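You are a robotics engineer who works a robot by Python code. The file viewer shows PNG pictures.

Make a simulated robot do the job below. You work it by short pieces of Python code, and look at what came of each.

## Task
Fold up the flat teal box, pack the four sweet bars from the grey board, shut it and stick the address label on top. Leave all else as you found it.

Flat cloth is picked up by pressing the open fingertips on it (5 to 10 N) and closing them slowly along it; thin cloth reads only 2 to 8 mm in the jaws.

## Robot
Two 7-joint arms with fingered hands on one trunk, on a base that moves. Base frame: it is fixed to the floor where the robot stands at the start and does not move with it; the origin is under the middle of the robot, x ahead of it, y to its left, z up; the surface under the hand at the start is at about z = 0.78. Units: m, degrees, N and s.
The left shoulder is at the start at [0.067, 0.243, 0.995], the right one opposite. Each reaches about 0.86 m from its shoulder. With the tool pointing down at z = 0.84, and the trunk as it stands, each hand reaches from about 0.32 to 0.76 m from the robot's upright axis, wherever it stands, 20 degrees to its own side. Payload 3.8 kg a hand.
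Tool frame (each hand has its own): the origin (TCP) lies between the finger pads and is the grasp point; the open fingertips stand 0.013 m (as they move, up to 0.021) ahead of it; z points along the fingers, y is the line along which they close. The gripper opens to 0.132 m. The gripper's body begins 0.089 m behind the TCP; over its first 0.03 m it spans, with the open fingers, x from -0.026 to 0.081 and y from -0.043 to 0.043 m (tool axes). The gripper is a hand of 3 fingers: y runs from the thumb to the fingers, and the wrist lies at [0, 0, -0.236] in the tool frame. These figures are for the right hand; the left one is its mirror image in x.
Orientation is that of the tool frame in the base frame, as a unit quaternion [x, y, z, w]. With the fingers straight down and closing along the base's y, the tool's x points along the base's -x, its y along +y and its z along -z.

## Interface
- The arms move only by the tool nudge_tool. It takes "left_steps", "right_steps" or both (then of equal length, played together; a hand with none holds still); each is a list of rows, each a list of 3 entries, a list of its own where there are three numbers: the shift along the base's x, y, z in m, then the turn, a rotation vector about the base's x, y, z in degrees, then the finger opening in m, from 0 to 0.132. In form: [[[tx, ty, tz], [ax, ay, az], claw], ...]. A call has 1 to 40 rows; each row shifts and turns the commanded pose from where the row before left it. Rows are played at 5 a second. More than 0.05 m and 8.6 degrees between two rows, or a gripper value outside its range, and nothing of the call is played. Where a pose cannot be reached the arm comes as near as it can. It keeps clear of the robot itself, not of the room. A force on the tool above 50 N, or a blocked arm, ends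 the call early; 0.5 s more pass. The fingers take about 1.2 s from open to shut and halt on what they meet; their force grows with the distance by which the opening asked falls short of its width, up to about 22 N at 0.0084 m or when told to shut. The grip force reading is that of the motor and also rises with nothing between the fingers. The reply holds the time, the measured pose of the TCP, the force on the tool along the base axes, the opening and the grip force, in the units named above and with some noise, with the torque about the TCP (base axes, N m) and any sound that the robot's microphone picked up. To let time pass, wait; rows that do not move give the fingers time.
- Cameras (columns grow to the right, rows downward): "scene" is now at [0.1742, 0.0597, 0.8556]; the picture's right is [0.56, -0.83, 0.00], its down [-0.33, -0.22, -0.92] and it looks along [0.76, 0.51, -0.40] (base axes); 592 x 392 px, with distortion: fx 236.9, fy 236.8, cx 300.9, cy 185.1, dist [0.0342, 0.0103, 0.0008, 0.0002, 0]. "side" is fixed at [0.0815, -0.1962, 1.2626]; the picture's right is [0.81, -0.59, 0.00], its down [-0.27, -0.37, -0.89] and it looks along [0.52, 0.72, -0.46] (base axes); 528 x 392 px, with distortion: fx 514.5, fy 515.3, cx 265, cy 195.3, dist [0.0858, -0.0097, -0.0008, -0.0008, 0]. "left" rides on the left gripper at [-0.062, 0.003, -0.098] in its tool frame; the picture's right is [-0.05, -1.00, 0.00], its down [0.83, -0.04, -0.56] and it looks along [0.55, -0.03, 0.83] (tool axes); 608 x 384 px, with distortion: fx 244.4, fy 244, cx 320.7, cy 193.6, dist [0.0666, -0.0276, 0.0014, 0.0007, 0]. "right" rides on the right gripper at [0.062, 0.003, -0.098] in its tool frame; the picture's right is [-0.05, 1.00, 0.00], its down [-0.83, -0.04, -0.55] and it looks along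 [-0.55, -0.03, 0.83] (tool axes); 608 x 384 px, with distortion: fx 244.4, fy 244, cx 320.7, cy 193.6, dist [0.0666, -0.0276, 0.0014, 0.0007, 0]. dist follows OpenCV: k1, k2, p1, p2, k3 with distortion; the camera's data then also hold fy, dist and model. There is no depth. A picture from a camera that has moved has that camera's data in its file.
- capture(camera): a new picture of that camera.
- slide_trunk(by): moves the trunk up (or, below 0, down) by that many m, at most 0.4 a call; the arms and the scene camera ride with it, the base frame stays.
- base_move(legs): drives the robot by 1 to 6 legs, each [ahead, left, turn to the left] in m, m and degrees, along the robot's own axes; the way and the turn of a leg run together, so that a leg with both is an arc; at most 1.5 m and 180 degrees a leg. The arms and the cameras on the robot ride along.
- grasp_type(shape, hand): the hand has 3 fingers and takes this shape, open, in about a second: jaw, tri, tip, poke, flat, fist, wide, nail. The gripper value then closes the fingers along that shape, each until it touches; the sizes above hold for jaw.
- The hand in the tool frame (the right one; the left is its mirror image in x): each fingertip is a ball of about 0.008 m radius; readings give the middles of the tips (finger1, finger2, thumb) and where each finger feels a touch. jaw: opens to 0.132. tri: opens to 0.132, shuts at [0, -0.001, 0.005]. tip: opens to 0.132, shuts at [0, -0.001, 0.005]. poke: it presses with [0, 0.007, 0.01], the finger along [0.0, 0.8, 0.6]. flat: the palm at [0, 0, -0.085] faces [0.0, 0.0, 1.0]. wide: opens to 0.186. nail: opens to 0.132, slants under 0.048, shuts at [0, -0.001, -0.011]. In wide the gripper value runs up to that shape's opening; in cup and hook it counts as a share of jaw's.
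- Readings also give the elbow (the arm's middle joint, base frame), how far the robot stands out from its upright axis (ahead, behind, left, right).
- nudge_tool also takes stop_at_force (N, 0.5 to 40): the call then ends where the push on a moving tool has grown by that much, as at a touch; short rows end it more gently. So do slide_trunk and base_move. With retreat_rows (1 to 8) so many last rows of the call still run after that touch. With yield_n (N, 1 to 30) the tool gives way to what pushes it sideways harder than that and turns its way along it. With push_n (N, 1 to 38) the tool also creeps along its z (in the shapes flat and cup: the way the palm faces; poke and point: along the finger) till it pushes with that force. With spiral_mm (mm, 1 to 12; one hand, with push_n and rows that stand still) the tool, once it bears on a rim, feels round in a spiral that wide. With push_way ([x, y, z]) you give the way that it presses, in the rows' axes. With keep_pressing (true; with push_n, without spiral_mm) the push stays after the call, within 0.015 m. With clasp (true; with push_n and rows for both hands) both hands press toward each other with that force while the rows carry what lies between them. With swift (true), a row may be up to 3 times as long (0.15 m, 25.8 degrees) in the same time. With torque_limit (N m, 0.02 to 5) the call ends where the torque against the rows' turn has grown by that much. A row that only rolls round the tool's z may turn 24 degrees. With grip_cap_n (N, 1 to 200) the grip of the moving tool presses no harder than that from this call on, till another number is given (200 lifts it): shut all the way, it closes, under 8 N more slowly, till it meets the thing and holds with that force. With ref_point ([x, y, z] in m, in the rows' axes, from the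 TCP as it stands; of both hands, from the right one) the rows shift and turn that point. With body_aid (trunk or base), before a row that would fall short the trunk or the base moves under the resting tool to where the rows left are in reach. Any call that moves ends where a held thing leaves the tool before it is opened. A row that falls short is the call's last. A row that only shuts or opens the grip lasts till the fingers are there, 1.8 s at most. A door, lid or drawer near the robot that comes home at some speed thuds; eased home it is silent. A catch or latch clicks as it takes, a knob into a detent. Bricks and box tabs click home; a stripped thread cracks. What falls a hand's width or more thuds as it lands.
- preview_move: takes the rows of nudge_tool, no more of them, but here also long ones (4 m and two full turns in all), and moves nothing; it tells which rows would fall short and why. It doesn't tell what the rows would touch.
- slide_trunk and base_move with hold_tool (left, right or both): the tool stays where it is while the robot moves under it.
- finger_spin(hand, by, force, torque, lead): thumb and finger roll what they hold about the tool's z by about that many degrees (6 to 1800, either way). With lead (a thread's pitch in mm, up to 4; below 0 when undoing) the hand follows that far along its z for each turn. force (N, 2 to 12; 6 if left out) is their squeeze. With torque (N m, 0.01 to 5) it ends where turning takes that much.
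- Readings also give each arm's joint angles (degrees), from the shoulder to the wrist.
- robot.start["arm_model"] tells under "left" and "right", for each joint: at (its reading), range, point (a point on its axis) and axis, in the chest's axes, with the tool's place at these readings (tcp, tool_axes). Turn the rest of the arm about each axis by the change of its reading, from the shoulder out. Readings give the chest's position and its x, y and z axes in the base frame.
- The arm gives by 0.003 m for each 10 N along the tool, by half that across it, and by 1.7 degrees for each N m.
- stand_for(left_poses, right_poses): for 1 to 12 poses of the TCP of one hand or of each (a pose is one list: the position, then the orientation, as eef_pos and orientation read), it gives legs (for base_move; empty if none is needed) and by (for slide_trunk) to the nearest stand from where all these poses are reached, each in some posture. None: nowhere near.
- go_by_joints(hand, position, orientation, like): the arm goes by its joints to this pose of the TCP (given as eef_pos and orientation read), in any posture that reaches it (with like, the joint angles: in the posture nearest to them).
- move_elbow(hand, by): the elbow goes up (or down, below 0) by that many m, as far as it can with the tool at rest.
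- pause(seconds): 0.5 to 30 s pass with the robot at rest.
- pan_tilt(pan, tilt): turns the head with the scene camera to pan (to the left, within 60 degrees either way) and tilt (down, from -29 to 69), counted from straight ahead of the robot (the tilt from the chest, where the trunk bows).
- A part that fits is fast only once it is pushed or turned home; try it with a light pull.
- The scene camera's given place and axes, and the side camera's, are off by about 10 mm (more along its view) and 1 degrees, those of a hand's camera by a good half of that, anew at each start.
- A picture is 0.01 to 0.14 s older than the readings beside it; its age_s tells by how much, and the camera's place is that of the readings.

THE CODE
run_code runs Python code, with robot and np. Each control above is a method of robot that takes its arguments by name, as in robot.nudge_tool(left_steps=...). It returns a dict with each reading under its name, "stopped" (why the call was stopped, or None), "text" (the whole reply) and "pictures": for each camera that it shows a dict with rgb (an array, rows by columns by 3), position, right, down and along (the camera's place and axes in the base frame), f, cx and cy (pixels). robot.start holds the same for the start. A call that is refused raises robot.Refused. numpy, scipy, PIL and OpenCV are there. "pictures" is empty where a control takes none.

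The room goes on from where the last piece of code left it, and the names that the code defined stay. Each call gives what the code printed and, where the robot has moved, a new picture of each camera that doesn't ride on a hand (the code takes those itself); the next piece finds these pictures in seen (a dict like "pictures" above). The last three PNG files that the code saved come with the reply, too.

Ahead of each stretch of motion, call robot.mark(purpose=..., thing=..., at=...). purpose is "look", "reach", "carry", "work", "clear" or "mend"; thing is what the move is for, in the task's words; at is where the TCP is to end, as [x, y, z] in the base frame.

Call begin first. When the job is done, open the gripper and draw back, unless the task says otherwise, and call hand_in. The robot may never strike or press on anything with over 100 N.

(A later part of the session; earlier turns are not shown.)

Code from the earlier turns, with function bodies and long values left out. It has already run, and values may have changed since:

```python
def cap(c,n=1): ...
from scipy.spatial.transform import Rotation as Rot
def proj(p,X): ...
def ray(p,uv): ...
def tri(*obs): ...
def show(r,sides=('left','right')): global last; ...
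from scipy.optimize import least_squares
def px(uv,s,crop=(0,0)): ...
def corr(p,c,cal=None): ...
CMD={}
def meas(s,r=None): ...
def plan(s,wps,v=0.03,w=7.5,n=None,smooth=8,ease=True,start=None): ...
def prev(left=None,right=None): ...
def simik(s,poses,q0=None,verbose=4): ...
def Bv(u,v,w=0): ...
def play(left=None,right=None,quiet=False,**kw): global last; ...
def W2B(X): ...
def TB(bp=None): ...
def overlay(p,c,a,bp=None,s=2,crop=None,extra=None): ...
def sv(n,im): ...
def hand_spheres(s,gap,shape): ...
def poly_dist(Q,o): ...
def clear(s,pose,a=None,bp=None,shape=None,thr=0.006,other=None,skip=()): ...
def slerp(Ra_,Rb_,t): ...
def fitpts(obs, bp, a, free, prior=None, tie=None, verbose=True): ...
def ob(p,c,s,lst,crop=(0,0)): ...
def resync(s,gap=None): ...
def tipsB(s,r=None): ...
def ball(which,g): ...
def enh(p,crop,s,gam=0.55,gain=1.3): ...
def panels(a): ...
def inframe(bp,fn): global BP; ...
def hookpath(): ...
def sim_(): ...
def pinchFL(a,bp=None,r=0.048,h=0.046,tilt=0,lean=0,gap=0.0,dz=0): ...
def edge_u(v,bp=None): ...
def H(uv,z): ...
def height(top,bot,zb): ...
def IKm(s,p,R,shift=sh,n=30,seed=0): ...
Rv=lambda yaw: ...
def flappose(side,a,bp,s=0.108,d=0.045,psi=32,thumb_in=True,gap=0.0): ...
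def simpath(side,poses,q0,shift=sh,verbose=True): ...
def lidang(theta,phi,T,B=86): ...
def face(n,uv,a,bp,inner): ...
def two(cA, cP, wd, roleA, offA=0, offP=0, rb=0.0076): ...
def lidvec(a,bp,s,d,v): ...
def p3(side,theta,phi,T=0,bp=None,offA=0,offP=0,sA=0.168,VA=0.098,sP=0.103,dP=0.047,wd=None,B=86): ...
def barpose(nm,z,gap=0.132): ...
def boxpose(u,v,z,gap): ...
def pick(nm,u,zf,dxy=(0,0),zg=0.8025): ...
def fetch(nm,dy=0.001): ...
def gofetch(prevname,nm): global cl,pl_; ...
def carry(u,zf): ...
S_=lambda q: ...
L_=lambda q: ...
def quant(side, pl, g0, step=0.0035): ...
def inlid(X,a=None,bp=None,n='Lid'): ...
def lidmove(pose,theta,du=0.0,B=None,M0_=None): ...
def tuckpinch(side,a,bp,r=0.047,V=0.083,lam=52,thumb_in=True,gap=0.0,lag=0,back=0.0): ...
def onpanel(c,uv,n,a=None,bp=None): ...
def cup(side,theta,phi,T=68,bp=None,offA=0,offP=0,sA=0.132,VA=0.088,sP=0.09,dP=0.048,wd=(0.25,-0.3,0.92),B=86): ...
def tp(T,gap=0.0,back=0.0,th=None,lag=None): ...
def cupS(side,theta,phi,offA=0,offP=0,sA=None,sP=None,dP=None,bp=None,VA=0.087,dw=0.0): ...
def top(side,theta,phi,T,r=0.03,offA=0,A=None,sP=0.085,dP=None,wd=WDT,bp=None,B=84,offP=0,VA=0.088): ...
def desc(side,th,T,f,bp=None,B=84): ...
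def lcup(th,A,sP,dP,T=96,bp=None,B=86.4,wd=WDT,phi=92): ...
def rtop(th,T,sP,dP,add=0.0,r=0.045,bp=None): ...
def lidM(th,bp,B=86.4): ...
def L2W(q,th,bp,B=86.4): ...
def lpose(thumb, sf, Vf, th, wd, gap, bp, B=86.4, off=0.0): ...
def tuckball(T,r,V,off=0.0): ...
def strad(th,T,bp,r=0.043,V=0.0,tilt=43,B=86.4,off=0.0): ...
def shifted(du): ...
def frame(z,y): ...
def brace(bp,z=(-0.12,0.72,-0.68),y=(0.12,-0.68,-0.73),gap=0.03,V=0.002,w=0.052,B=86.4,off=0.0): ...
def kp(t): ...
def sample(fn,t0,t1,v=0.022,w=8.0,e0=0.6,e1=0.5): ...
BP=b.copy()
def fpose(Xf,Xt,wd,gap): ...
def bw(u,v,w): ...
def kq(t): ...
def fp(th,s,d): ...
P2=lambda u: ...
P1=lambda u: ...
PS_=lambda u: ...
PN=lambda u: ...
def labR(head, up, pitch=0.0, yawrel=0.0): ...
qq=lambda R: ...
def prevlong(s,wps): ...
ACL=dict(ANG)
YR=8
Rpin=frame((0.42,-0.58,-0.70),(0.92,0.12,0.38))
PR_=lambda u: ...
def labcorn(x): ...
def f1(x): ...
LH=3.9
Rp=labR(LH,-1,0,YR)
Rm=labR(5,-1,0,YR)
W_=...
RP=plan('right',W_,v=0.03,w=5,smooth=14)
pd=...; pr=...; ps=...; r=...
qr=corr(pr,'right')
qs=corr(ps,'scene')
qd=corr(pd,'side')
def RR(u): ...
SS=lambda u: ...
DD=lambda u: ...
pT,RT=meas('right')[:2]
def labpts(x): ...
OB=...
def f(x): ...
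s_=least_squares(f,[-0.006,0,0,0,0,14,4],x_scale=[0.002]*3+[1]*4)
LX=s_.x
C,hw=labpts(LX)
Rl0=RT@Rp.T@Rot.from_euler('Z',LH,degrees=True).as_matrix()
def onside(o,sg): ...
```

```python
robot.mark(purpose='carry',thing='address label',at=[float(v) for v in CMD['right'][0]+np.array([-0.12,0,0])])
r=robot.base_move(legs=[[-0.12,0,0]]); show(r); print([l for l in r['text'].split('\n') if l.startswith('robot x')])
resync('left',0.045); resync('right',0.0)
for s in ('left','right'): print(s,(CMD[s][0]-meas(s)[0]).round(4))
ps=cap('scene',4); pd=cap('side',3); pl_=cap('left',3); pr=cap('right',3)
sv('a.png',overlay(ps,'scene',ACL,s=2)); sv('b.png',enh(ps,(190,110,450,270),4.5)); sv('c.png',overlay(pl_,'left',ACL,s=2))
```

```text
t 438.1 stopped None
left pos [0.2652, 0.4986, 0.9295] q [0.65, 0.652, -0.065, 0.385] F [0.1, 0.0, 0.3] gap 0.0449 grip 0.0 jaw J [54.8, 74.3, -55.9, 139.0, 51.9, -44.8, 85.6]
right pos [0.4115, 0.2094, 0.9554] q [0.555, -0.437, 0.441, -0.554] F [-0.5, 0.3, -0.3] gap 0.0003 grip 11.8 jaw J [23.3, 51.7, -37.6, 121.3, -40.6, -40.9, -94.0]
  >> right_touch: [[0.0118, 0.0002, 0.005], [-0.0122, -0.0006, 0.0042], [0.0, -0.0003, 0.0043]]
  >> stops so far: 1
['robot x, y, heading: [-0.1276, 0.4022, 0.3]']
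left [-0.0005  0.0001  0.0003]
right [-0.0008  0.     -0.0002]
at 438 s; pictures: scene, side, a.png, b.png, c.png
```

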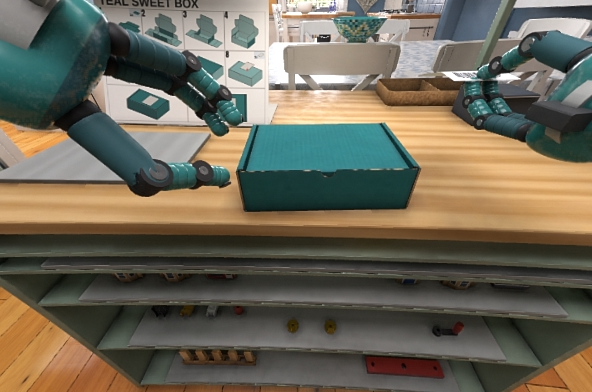

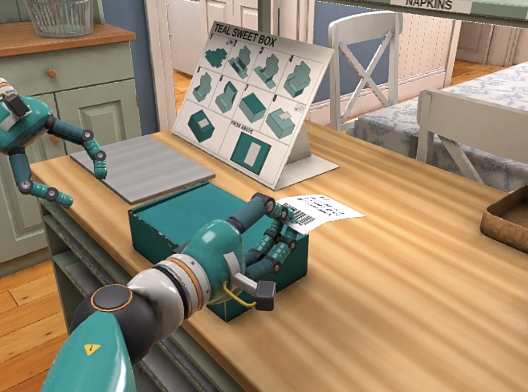

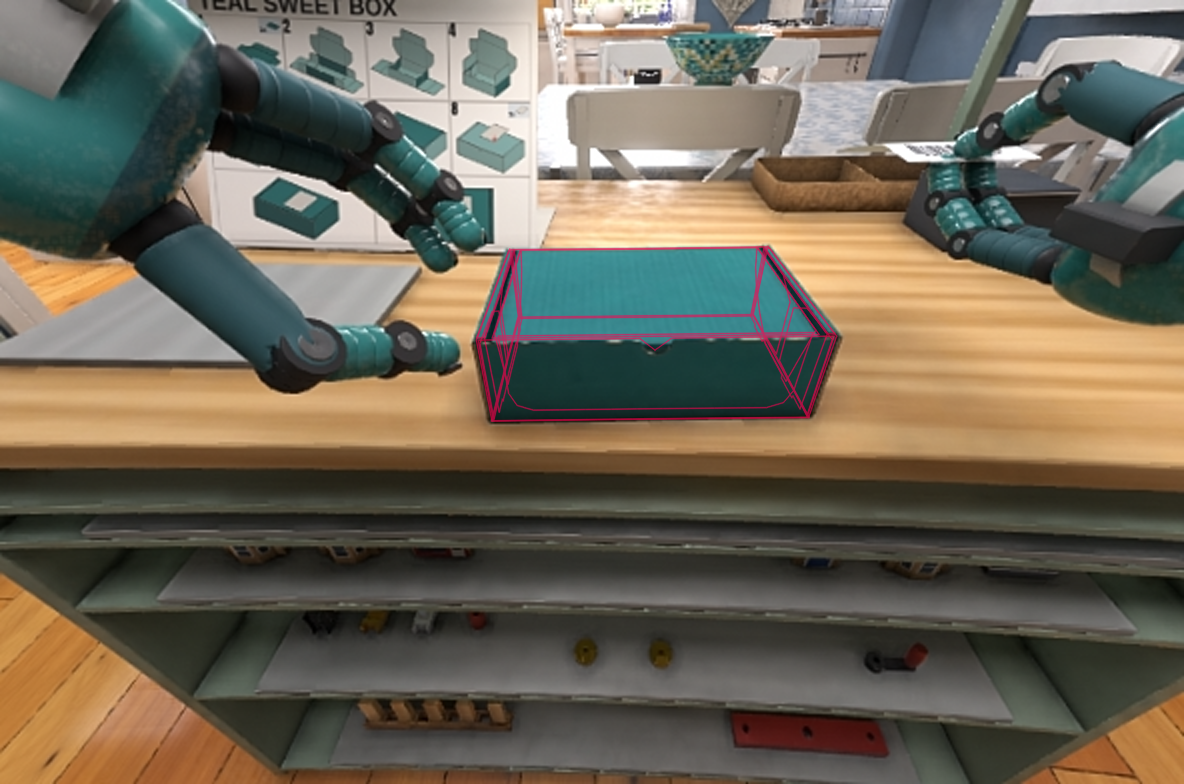

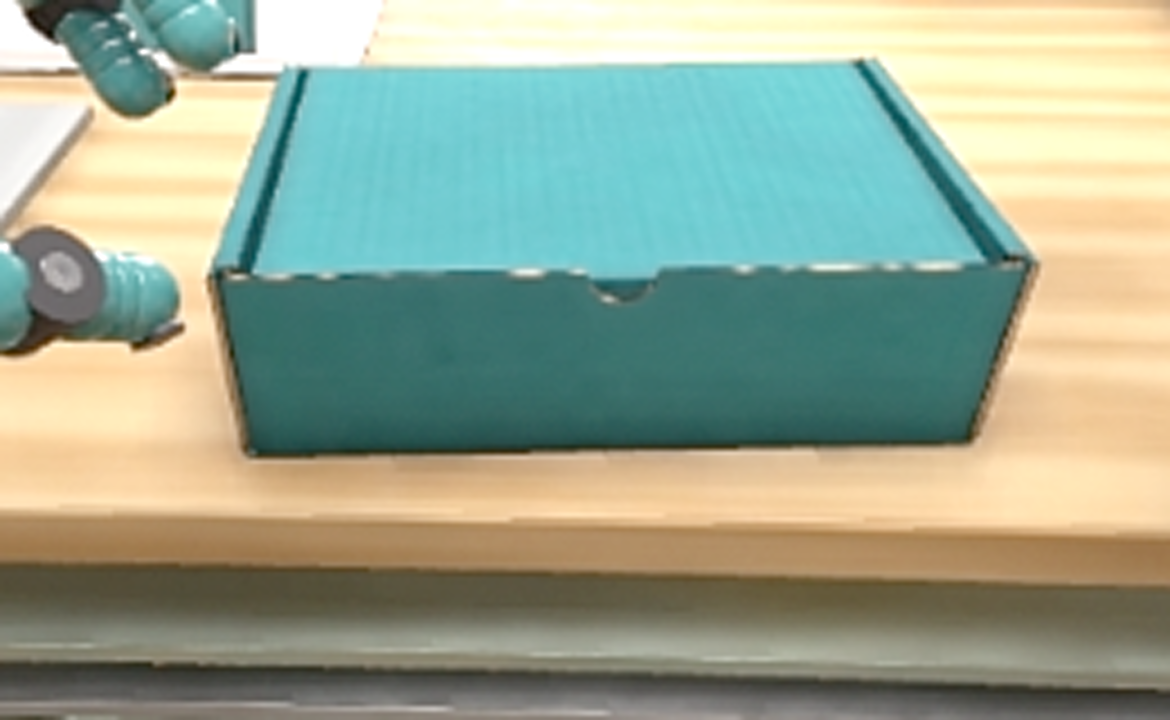

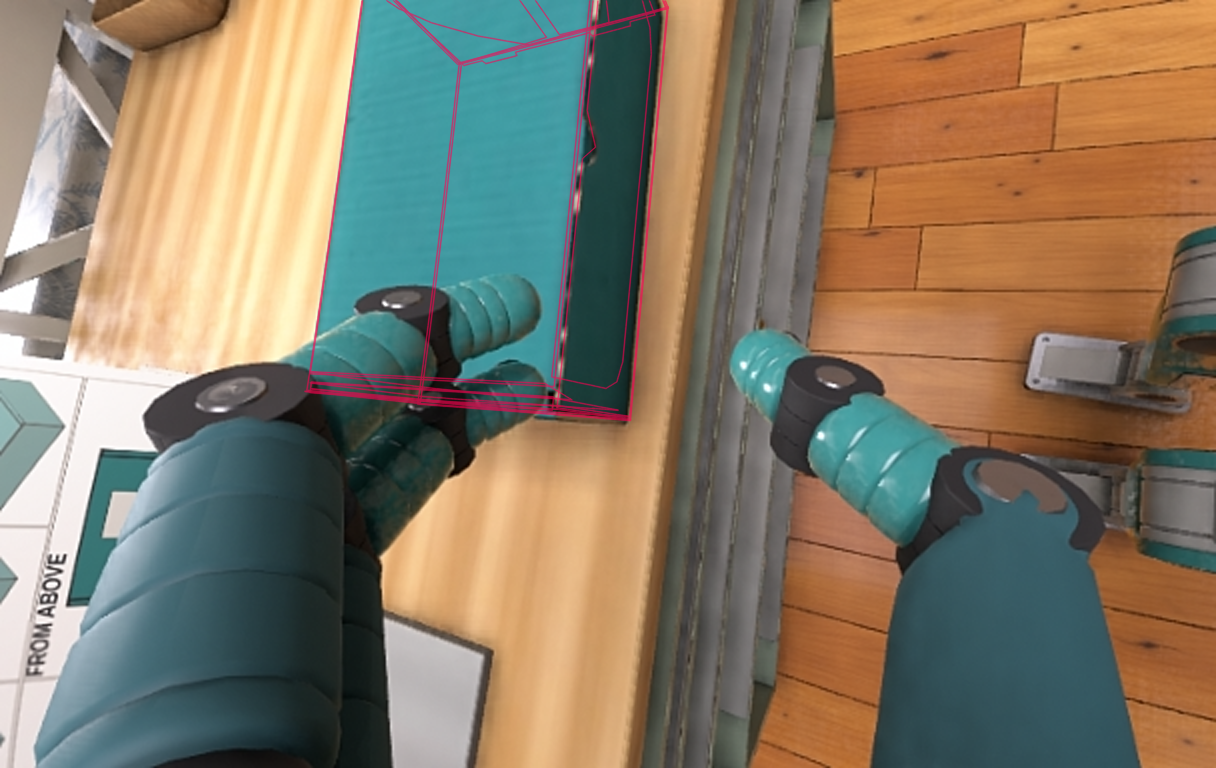

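```python
obs=ob(ps,'scene',4.5,[('F',(-0.1527,0.121),(219,275)),('F',(-0.1527,-0.121),(1027,264)),('F',(-0.079,0.121),(251,454)),('F',(-0.079,-0.121),(970,440)),('Lid',(0.1535,0.112),(309,69)),('Lid',(0.1535,-0.112),(854,62))],crop=(190,110))
b,a=fitpts(obs,BP,ACL,['x','y','yaw']); print((b-BP).round(4))
BP=b.copy(); ACL={**ACL,'Lid':92.2}
def lidz(u): 
    X,n=face('Lid',(0.1535+0.079-u,0),ACL,BP,False); return X[2]
print([round(lidz(u),4) for u in (-0.055,0,0.06)])
VL=-0.019; YAWB=np.degrees(BP[3])
def labpose(u,z,al,gap=0.0,dv=0.0):
    p=BP[:3]+Bv(u,VL+0.001+dv,0); p[2]=z; return [p,labR(YAWB+1.0,-1,al,YR),gap]
UF=0.0595
H1=labpose(UF-0.0922,lidz(UF)+0.0423+0.008,15); H2=labpose(UF-0.0922,lidz(UF)+0.0423,15); H3=labpose(UF-0.101,lidz(-0.04)+0.025,24)
def thumbat(u,v,h,R=None,gap=0.045):
    R=Rpin if R is None else R; X=BP[:3]+Bv(u,v,0); X[2]=lidz(u)+h; return [X-R@ball('th',gap),R,gap]
Rpin=frame((0.42,-0.58,-0.70),(0.92,0.12,0.38)); print(Rpin.round(2))
LH1=thumbat(0.035,0.045,0.045); LPIN=thumbat(0.040,VL,0.0105)
for nm,h in (('H1',H1),('H2',H2),('H3',H3)): print(nm,h[0].round(4),clear('right',h,ACL,BP,thr=0.015,other=LH1),clear('right',h,None,thr=0.03,other=LPIN))
print(clear('left',LPIN,ACL,BP,thr=0.03))
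RP=plan('right',[[np.array([0.405,0.30,0.945]),slerp(CMD['right'][1],H1[1],0.5),0.0],[H1[0]+np.array([0,-0.012,0.01]),slerp(CMD['right'][1],H1[1],0.92),0.0],H1],v=0.022,w=4,smooth=10)
LP=plan('left',[[np.array([0.38,0.49,0.935]),Rpin,0.045],LH1],v=0.028,smooth=10,n=len(RP))
print(len(RP),len(LP))
for i in range(max(len(RP),len(LP))):
    l=LP[min(i,len(LP)-1)]; r_=RP[min(i,len(RP)-1)]; c1=clear('left',l,ACL,BP,thr=0.015); c2=clear('right',r_,ACL,BP,thr=0.015,other=l)
    if c1 or c2: print(i,c1,c2)
WD=labpose(UF-0.101-0.045,H3[0][2]+0.004,22,0.012)
simik('right',RP+[H2,H3,WD],verbose=3); simik('left',LP+[LPIN],verbose=3); prev(LP+[LH1,LPIN,LPIN],RP+[H2,H3,WD]);
```

```text
bp [0.4222 0.4012 0.782  0.1092] yaw 6.26 {'F': 90.5, 'B': 90.0, 'Lid': 90.0, 'T': 90.0, 'FR': 88.0, 'FL': 89.0, 'BR': 88.0, 'BL': 89.0, 'DR': 88.0, 'DL': 88.0, 'SR': 90.0, 'SL': 90.0, 'PR': 88.0, 'PL': 88.0, 'IR': 92.0, 'IL': 92.0}
 resid [0.5 0.3 1.1 2.1 1.2 1. ]
[-0.002  -0.0006  0.      0.0044]
[np.float64(0.8514), np.float64(0.8535), np.float64(0.8558)]
[[ 0.14  0.9   0.42]
 [ 0.8   0.15 -0.58]
 [-0.58  0.41 -0.7 ]]
H1 [0.3916 0.3797 0.9061] ['F:f1prox0 9', 'Lid:f1prox0 15', 'T:f1prox0 15'] ['otherhand:f2tip0 7']
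H2 [0.3916 0.3797 0.8981] ['F:f1prox0 1', 'Lid:f1prox0 7', 'T:f1prox0 7'] ['otherhand:f2tip0 6']
H3 [0.3829 0.3788 0.8769] ['F:f1mid -6', 'Lid:f1mid -0', 'T:f1mid -0'] ['otherhand:thtip0 13']
['B:f2tip0 25', 'Lid:thtip0 1']
10 10
9 [] ['F:f1prox0 9', 'Lid:f1prox0 15', 'T:f1prox0 15']
r 0 [0.41  0.22  0.954] [ 25.  51. -39. 122. -39. -43. -96.] 0.0 0.0 elb [-0.   -0.07  0.96] wr [0.18 0.17 0.96]
r 3 [0.406 0.279 0.947] [  32.   45.  -46.  123.  -31.  -52. -104.] 0.0 0.0 elb [ 0.03 -0.04  0.95] wr [0.18 0.22 0.97]
r 6 [0.398 0.337 0.929] [  37.   37.  -51.  121.  -27.  -60. -109.] 0.0 0.0 elb [0.06 0.   0.93] wr [0.17 0.28 0.97]
r 9 [0.392 0.38  0.906] [  39.   31.  -55.  117.  -25.  -64. -111.] 0.0 0.0 elb [0.07 0.04 0.92] wr [0.17 0.32 0.97]
r 12 [0.338 0.374 0.881] [  36.   32.  -58.  125.  -22.  -72. -112.] 0.0 0.0 elb [0.05 0.03 0.91] wr [0.13 0.31 0.97]
l 0 [0.277 0.498 0.93 ] [ 56.  74. -56. 137.  54. -44.  84.] 0.0 0.0 elb [0.07 0.91 1.12] wr [0.18 0.64 1.09]
l 3 [0.35  0.492 0.934] [ 63.  68. -59. 122.  65. -42.  73.] 0.0 0.0 elb [0.1  0.89 1.12] wr [0.25 0.63 1.1 ]
l 6 [0.422 0.476 0.927] [ 69.  59. -61. 105.  73. -42.  61.] 0.0 0.0 elb [0.14 0.85 1.11] wr [0.32 0.61 1.09]
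l 9 [0.478 0.457 0.916] [ 73.  51. -62.  89.  79. -41.  51.] 0.0 0.0 elb [0.17 0.81 1.1 ] wr [0.38 0.59 1.08]
l 10 [0.49  0.394 0.881] [ 74.  40. -65.  80.  73. -39.  55.] 0.0 0.0 elb [0.19 0.75 1.08] wr [0.39 0.53 1.05]
PREVIEW: every row is in reach
left fingertips at the last pose, as now bent (base frame): [[0.517, 0.386, 0.897], [0.521, 0.405, 0.884], [0.462, 0.387, 0.865]]
right fingertips at the last pose, as now bent (base frame): [[0.343, 0.363, 0.873], [0.337, 0.386, 0.874], [0.344, 0.375, 0.885]]
at 438 s; pictures: scene, side
```

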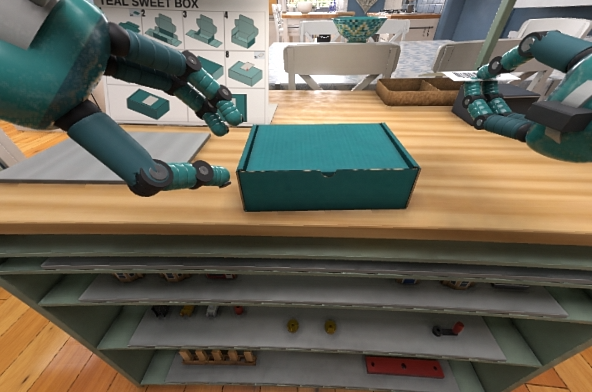

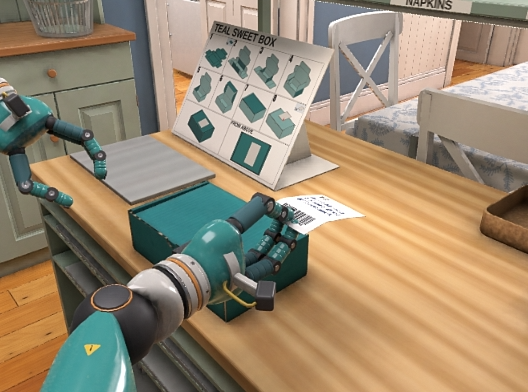

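```python
def mind(pose):
    nm,C,r_=hand_spheres('right',pose[2],'jaw'); X=pose[0]+C@pose[1].T; T_,O_=panels(ACL); out=[]
    for n in ('F','Lid'):
        Ti=np.linalg.inv(TB(BP)@T_[n]); out.append((poly_dist(X@Ti[:3,:3].T+Ti[:3,3],O_[n])-r_-(0.002 if n=='Lid' else 0)).min())
    return min(out)
for al in (18,22,26,30,34,38):
    row=[]
    for u,g in ((-0.03,0),(-0.04,0),(-0.04,0.01),(-0.06,0.01)):
        z=0.92
        while mind(labpose(u,z,al,g))>0.004: z-=0.0005
        row.append(round(z,4))
    print(al,row,'touch at',round(lidz(UF)+0.1*np.sin(np.radians(al))+0.017*np.cos(np.radians(al)),4),'reach',round(0.1*np.cos(np.radians(al))-0.017*np.sin(np.radians(al)),4))
```

```text
18 [0.898, 0.8955, 0.8975, 0.887] touch at 0.9028 reach 0.0899
22 [0.8945, 0.891, 0.8935, 0.8845] touch at 0.909 reach 0.0864
26 [0.891, 0.8875, 0.89, 0.8825] touch at 0.9149 reach 0.0824
30 [0.887, 0.884, 0.886, 0.881] touch at 0.9205 reach 0.0781
34 [0.883, 0.8805, 0.883, 0.88] touch at 0.9258 reach 0.0734
38 [0.879, 0.8775, 0.8805, 0.8795] touch at 0.9307 reach 0.0683
at 438 s; pictures: none, as the robot has not moved
```

```python
H1=labpose(-0.0295,0.9125,19); H2=labpose(-0.0295,0.9043,19); H25=labpose(-0.036,0.8945,25.5); H3=labpose(-0.040,0.885,32)
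print([round(mind(h),4) for h in (H1,H2,H25,H3)])
LH1=thumbat(0.025,0.06,0.05)
RP=plan('right',[[np.array([0.405,0.30,0.948]),slerp(CMD['right'][1],H1[1],0.5),0.0],[H1[0]+np.array([0,-0.014,0.01]),slerp(CMD['right'][1],H1[1],0.92),0.0],H1],v=0.022,w=4,smooth=10)
LP=plan('left',[[np.array([0.38,0.492,0.935]),Rpin,0.045],LH1],v=0.028,smooth=10,n=len(RP))
r=prev(LP+[LH1,LH1,LPIN,LPIN],RP+[H2,H25,H3,labpose(-0.08,0.889,30,0.012)])
if r['text'].startswith('every row'):
    robot.mark(purpose='carry',thing='address label',at=[float(v) for v in H3[0]])
    r=play(LP,RP)
    ps=cap('scene',3); pd=cap('side',3); pl_=cap('left',3); pr=cap('right',3)
    def lid3(u,v): X=BP[:3]+Bv(u,v,0); X[2]=lidz(u); return X
    TG=[lid3(u,VL+v) for u in (UF,UF-0.115) for v in (-0.038,0.038)]
    sv('a.png',overlay(pl_,'left',ACL,s=2,extra=TG)); sv('b.png',overlay(pd,'side',ACL,s=4,crop=(110,130,360,330),extra=TG)); sv('c.png',np.ascontiguousarray(np.rot90(overlay(pr,'right',ACL,s=3,crop=(200,0,500,330),extra=TG),-1)))
```

```text
[np.float64(0.0192), np.float64(0.011), np.float64(0.0084), np.float64(0.0063)]
PREVIEW: every row is in reach
left fingertips at the last pose, as now bent (base frame): [[0.517, 0.386, 0.897], [0.521, 0.405, 0.884], [0.462, 0.387, 0.865]]
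right fingertips at the last pose, as now bent (base frame): [[0.349, 0.364, 0.881], [0.343, 0.387, 0.882], [0.351, 0.376, 0.892]]
t 441.3 stopped None
left pos [0.4664, 0.4712, 0.9204] q [0.65, 0.655, -0.06, 0.382] F [-1.0, 0.4, 0.3] gap 0.0449 grip 0.0 jaw J [71.4, 53.6, -60.9, 93.1, 78.8, -42.2, 52.1]
right pos [0.3935, 0.3799, 0.9117] q [0.633, -0.508, 0.343, -0.473] F [-0.2, 0.0, 0.3] gap 0.0003 grip 11.6 jaw J [42.0, 30.9, -53.4, 118.6, -18.0, -68.0, -113.1]
  >> right_touch: [[0.0119, -0.0001, 0.0038], [-0.0121, -0.0008, 0.0031], [-0.0001, 0.0002, 0.0039]]
  >> left joints allow a turn about the tool's z of: [220.0, -180.0]
  >> right joints allow a turn about the tool's z of: [110.0, -160.0]
  >> stops so far: 1
at 441 s; pictures: scene, side, a.png, b.png, c.png
```

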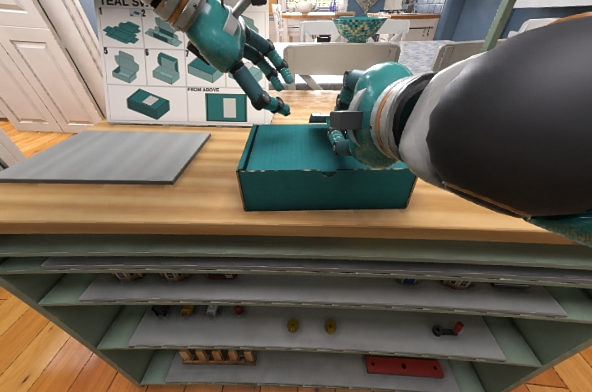

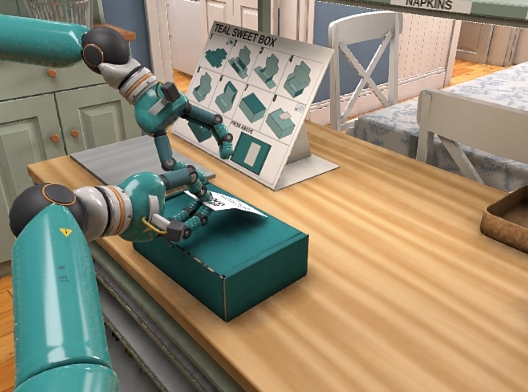

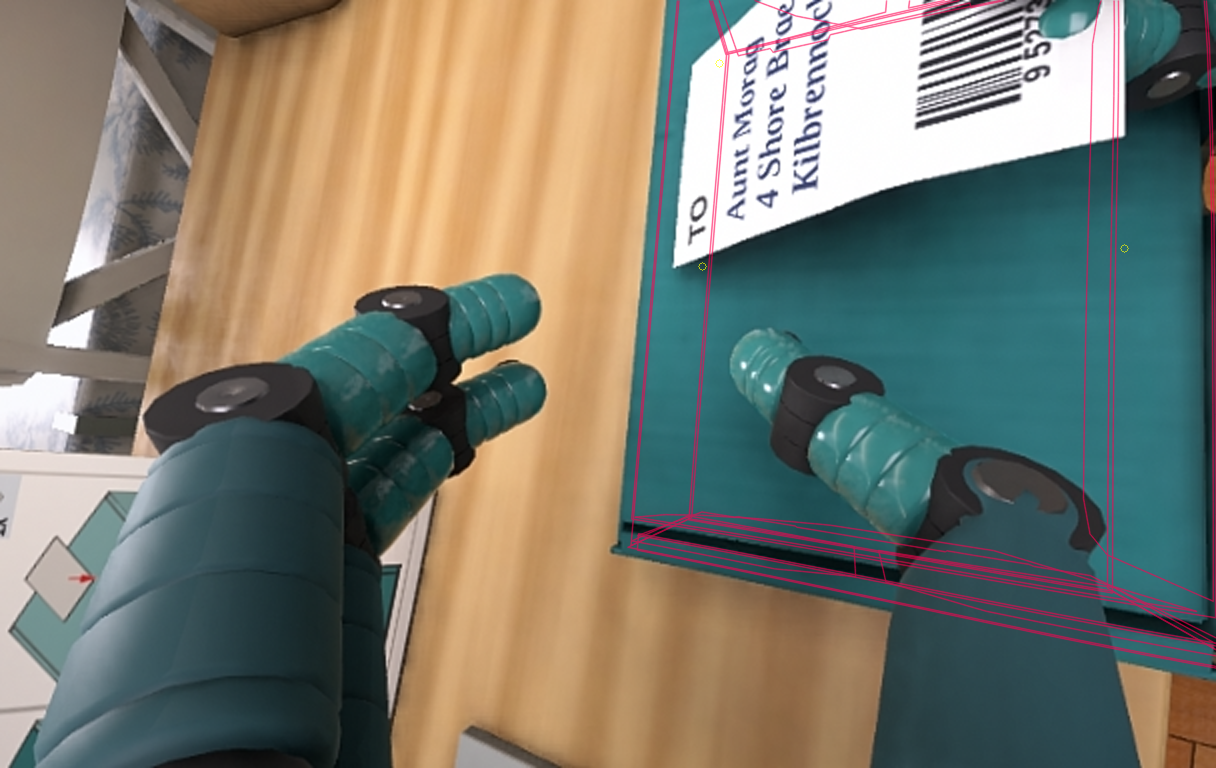

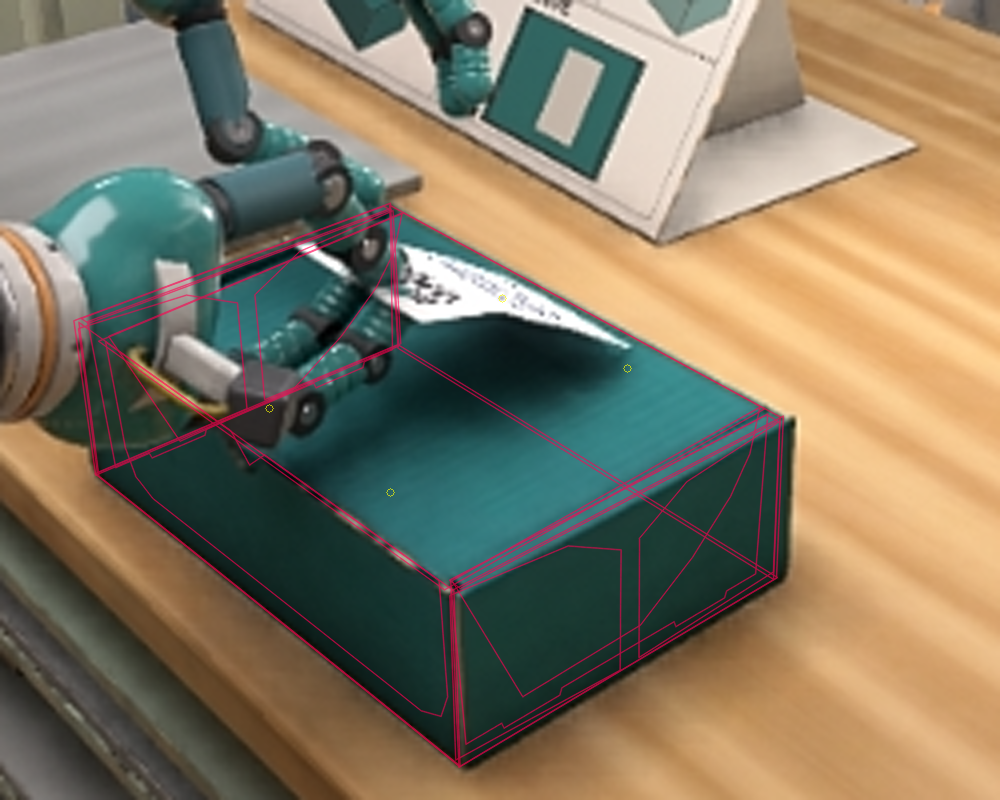

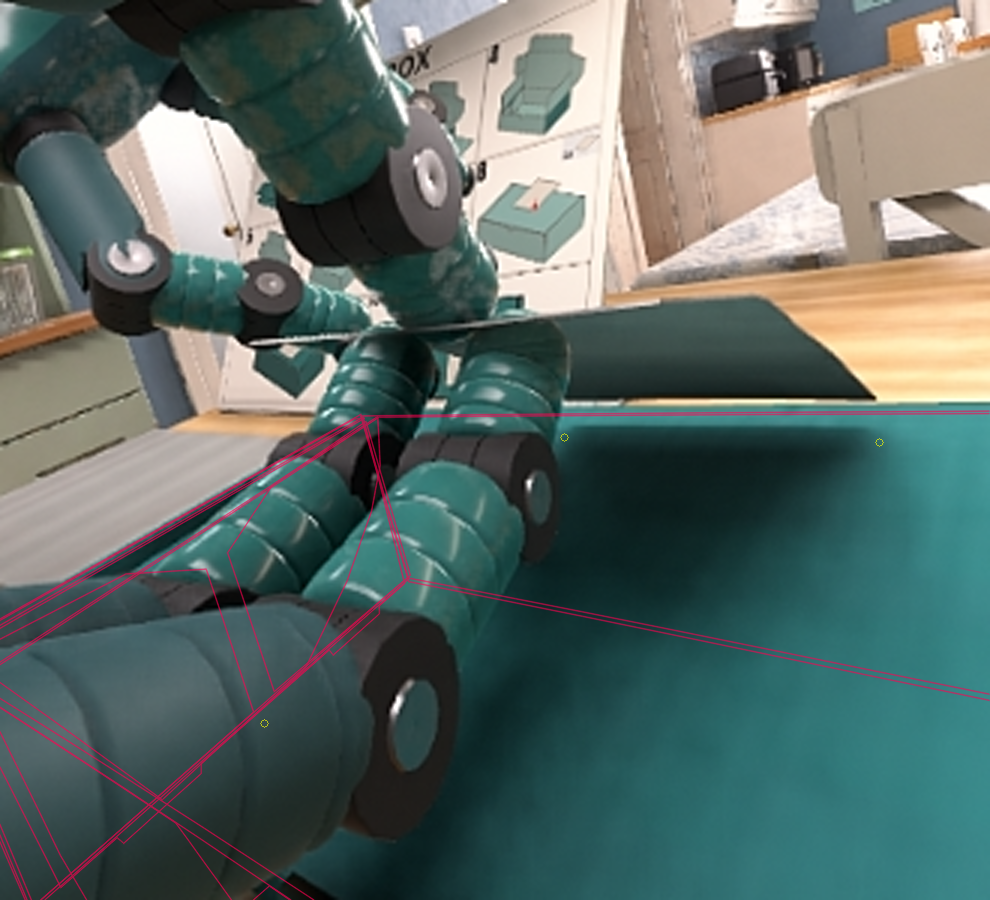

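```python
RP=[labpose(-0.029,0.908,19),labpose(-0.029,0.9035,19.5),labpose(-0.0325,0.899,22.5),labpose(-0.036,0.894,26),labpose(-0.0385,0.889,29.5),labpose(-0.0395,0.8855,32)]
LA=thumbat(0.042,VL,0.021)
LP=plan('left',[thumbat(0.038,0.01,0.04),LA],v=0.02,smooth=10,n=7)
for i in range(len(LP)):
    print(i,W2B(LP[i][0]+LP[i][1]@ball('th',0.045)).round(3),clear('right',RP[min(i,5)],None,thr=0.01,other=LP[i]))
robot.mark(purpose='carry',thing='address label',at=[float(v) for v in RP[-1][0]])
r=play(LP,RP)
def look2():
    global ps,pd,pl_,pr
    ps=cap('scene',3); pd=cap('side',3); pl_=cap('left',3); pr=cap('right',3)
    sv('a.png',overlay(pl_,'left',ACL,s=2,extra=TG)); sv('b.png',overlay(pd,'side',ACL,s=4,crop=(110,130,360,330),extra=TG)); sv('c.png',np.ascontiguousarray(np.rot90(enh(pr,(200,0,500,330),3,gam=0.7,gain=1.2),-1)))
look2()
```

```text
0 [0.027 0.053 0.121] []
1 [0.03  0.04  0.119] []
2 [0.034 0.026 0.116] []
3 [0.037 0.012 0.112] []
4 [ 0.04  -0.001  0.105] []
5 [ 0.041 -0.013  0.098] []
6 [ 0.042 -0.019  0.094] []
t 443.1 stopped None
left pos [0.491, 0.3941, 0.8921] q [0.65, 0.655, -0.06, 0.382] F [0.3, 0.0, -0.3] gap 0.0449 grip 0.1 jaw J [75.3, 39.9, -64.7, 80.9, 73.5, -40.6, 55.1]
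right pos [0.3844, 0.3785, 0.8864] q [0.675, -0.552, 0.276, -0.405] F [-0.3, -0.4, 0.2] gap 0.0003 grip 12.6 jaw J [44.8, 30.9, -51.7, 118.5, -2.1, -74.6, -116.7]
  >> right_touch: [[0.0117, 0.0003, 0.0038], [-0.0117, 0.0003, 0.0035], [-0.0001, -0.0001, 0.0041]]
  >> left joints allow a turn about the tool's z of: [230.0, -170.0]
  >> right joints allow a turn about the tool's z of: [110.0, -160.0]
  >> stops so far: 1
at 443 s; pictures: scene, side, a.png, b.png, c.png
```

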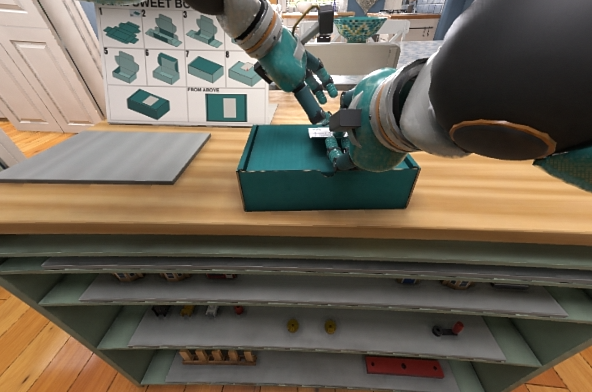

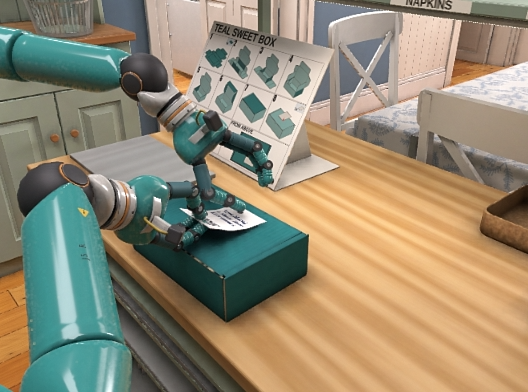

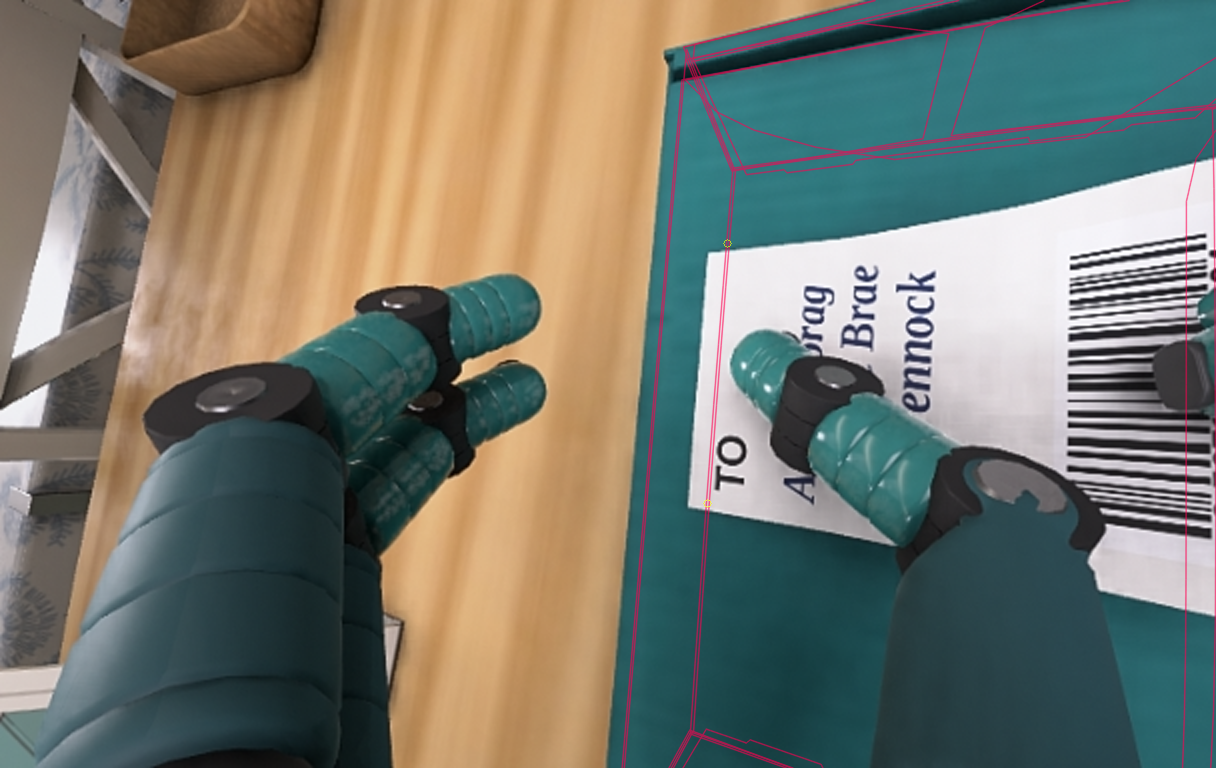

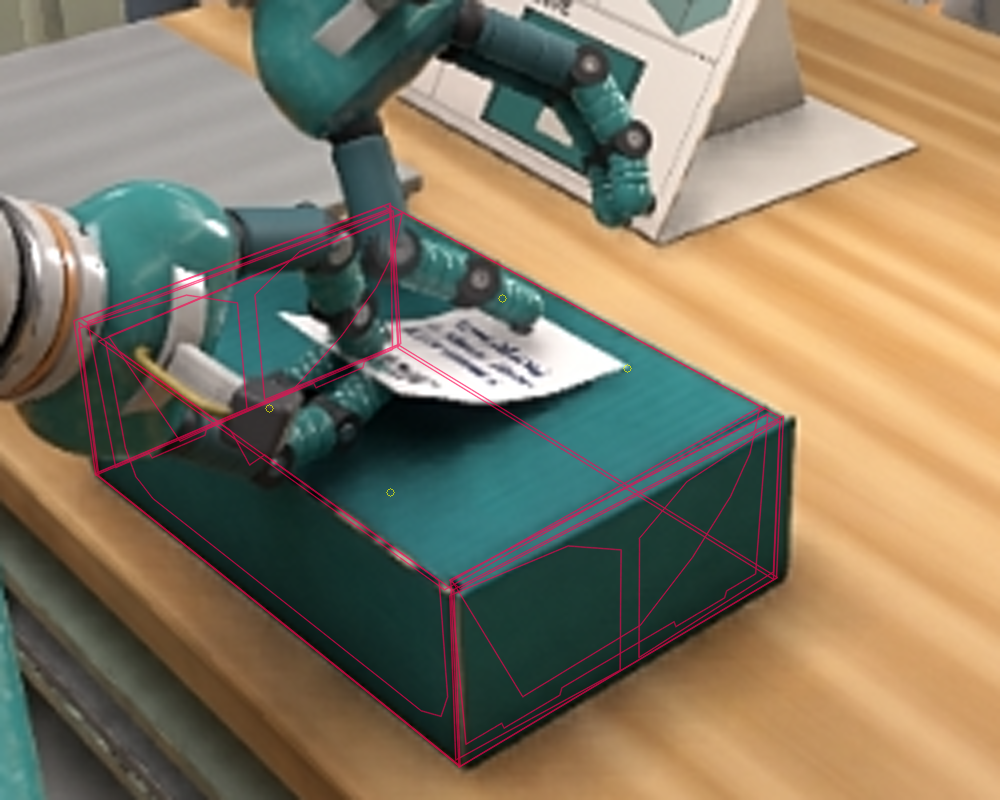

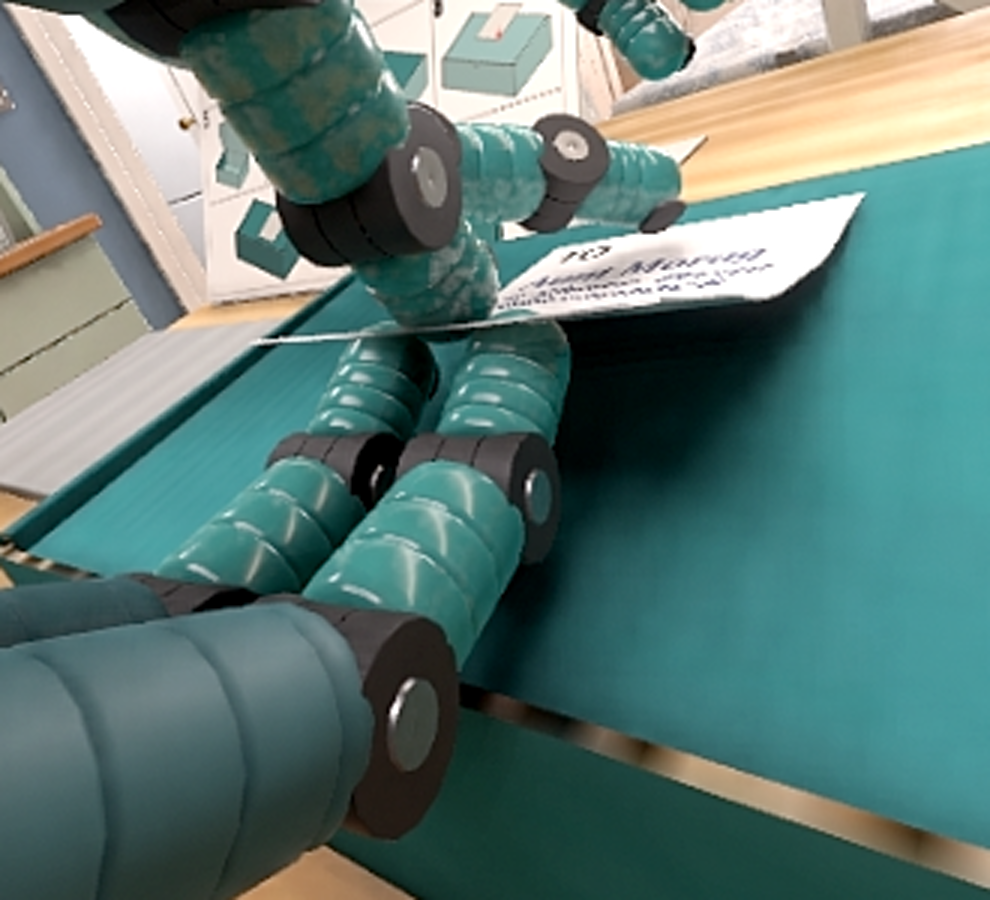

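```python
LP=[thumbat(0.042,VL,h) for h in (0.017,0.014,0.012,0.0105,0.009,0.0075,0.006)]
robot.mark(purpose='work',thing='address label',at=[float(v) for v in LP[4][0]])
r=play(LP,None,stop_at_force=3.5)
if r['stopped']: resync('left',0.045)
show(r,['right'])
tb=tipsB('left'); print(tb[2].round(4),'height over lid',round(tb[2][2]+BP[2]-lidz(tb[2][0]),4),'cmd',W2B(CMD['left'][0]+CMD['left'][1]@ball('th',0.045)).round(4))
look2()
```

```text
t 444.9 stopped stopped in row 7 (left hand): the force on the tool changed by as much as was asked; the commanded pose now lies on the row's line, as far along as the tool got
left pos [0.492, 0.3938, 0.8837] q [0.65, 0.655, -0.061, 0.381] F [-0.3, 0.4, 2.1] gap 0.0439 grip 0.1 jaw J [74.6, 39.2, -64.7, 79.8, 73.4, -40.0, 54.1]
  >> left_touch: [-, -, [0.005, -0.0357, 0.0137]]
  >> right_touch: [[0.0116, 0.0005, 0.0043], [-0.0121, 0.0003, 0.0044], [0.0001, -0.0008, 0.0037]]
  >> left joints allow a turn about the tool's z of: [230.0, -170.0]
  >> stops so far: 1
  >> stopped in row 7 (left hand): the force on the tool changed by as much as was asked; the commanded pose now lies on the row's line, as far along as the tool got
t 444.9 stopped stopped in row 7 (left hand): the force on the tool changed by as much as was asked; the commanded pose now lies on the row's line, as far along as the tool got
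right pos [0.3843, 0.3786, 0.8862] q [0.675, -0.552, 0.276, -0.405] F [0.4, 1.4, 0.3] gap 0.0003 grip 12.2 jaw J [44.8, 30.9, -51.7, 118.5, -2.2, -74.6, -116.7]
  >> left_touch: [-, -, [0.005, -0.0357, 0.0137]]
  >> right_touch: [[0.0116, 0.0005, 0.0043], [-0.0121, 0.0003, 0.0044], [0.0001, -0.0008, 0.0037]]
  >> left joints allow a turn about the tool's z of: [230.0, -170.0]
  >> stops so far: 1
  >> stopped in row 7 (left hand): the force on the tool changed by as much as was asked; the commanded pose now lies on the row's line, as far along as the tool got
[ 0.0414 -0.0199  0.0861] height over lid 0.013 cmd [ 0.0416 -0.0188  0.0842]
at 445 s; pictures: scene, side, a.png, b.png, c.png
```

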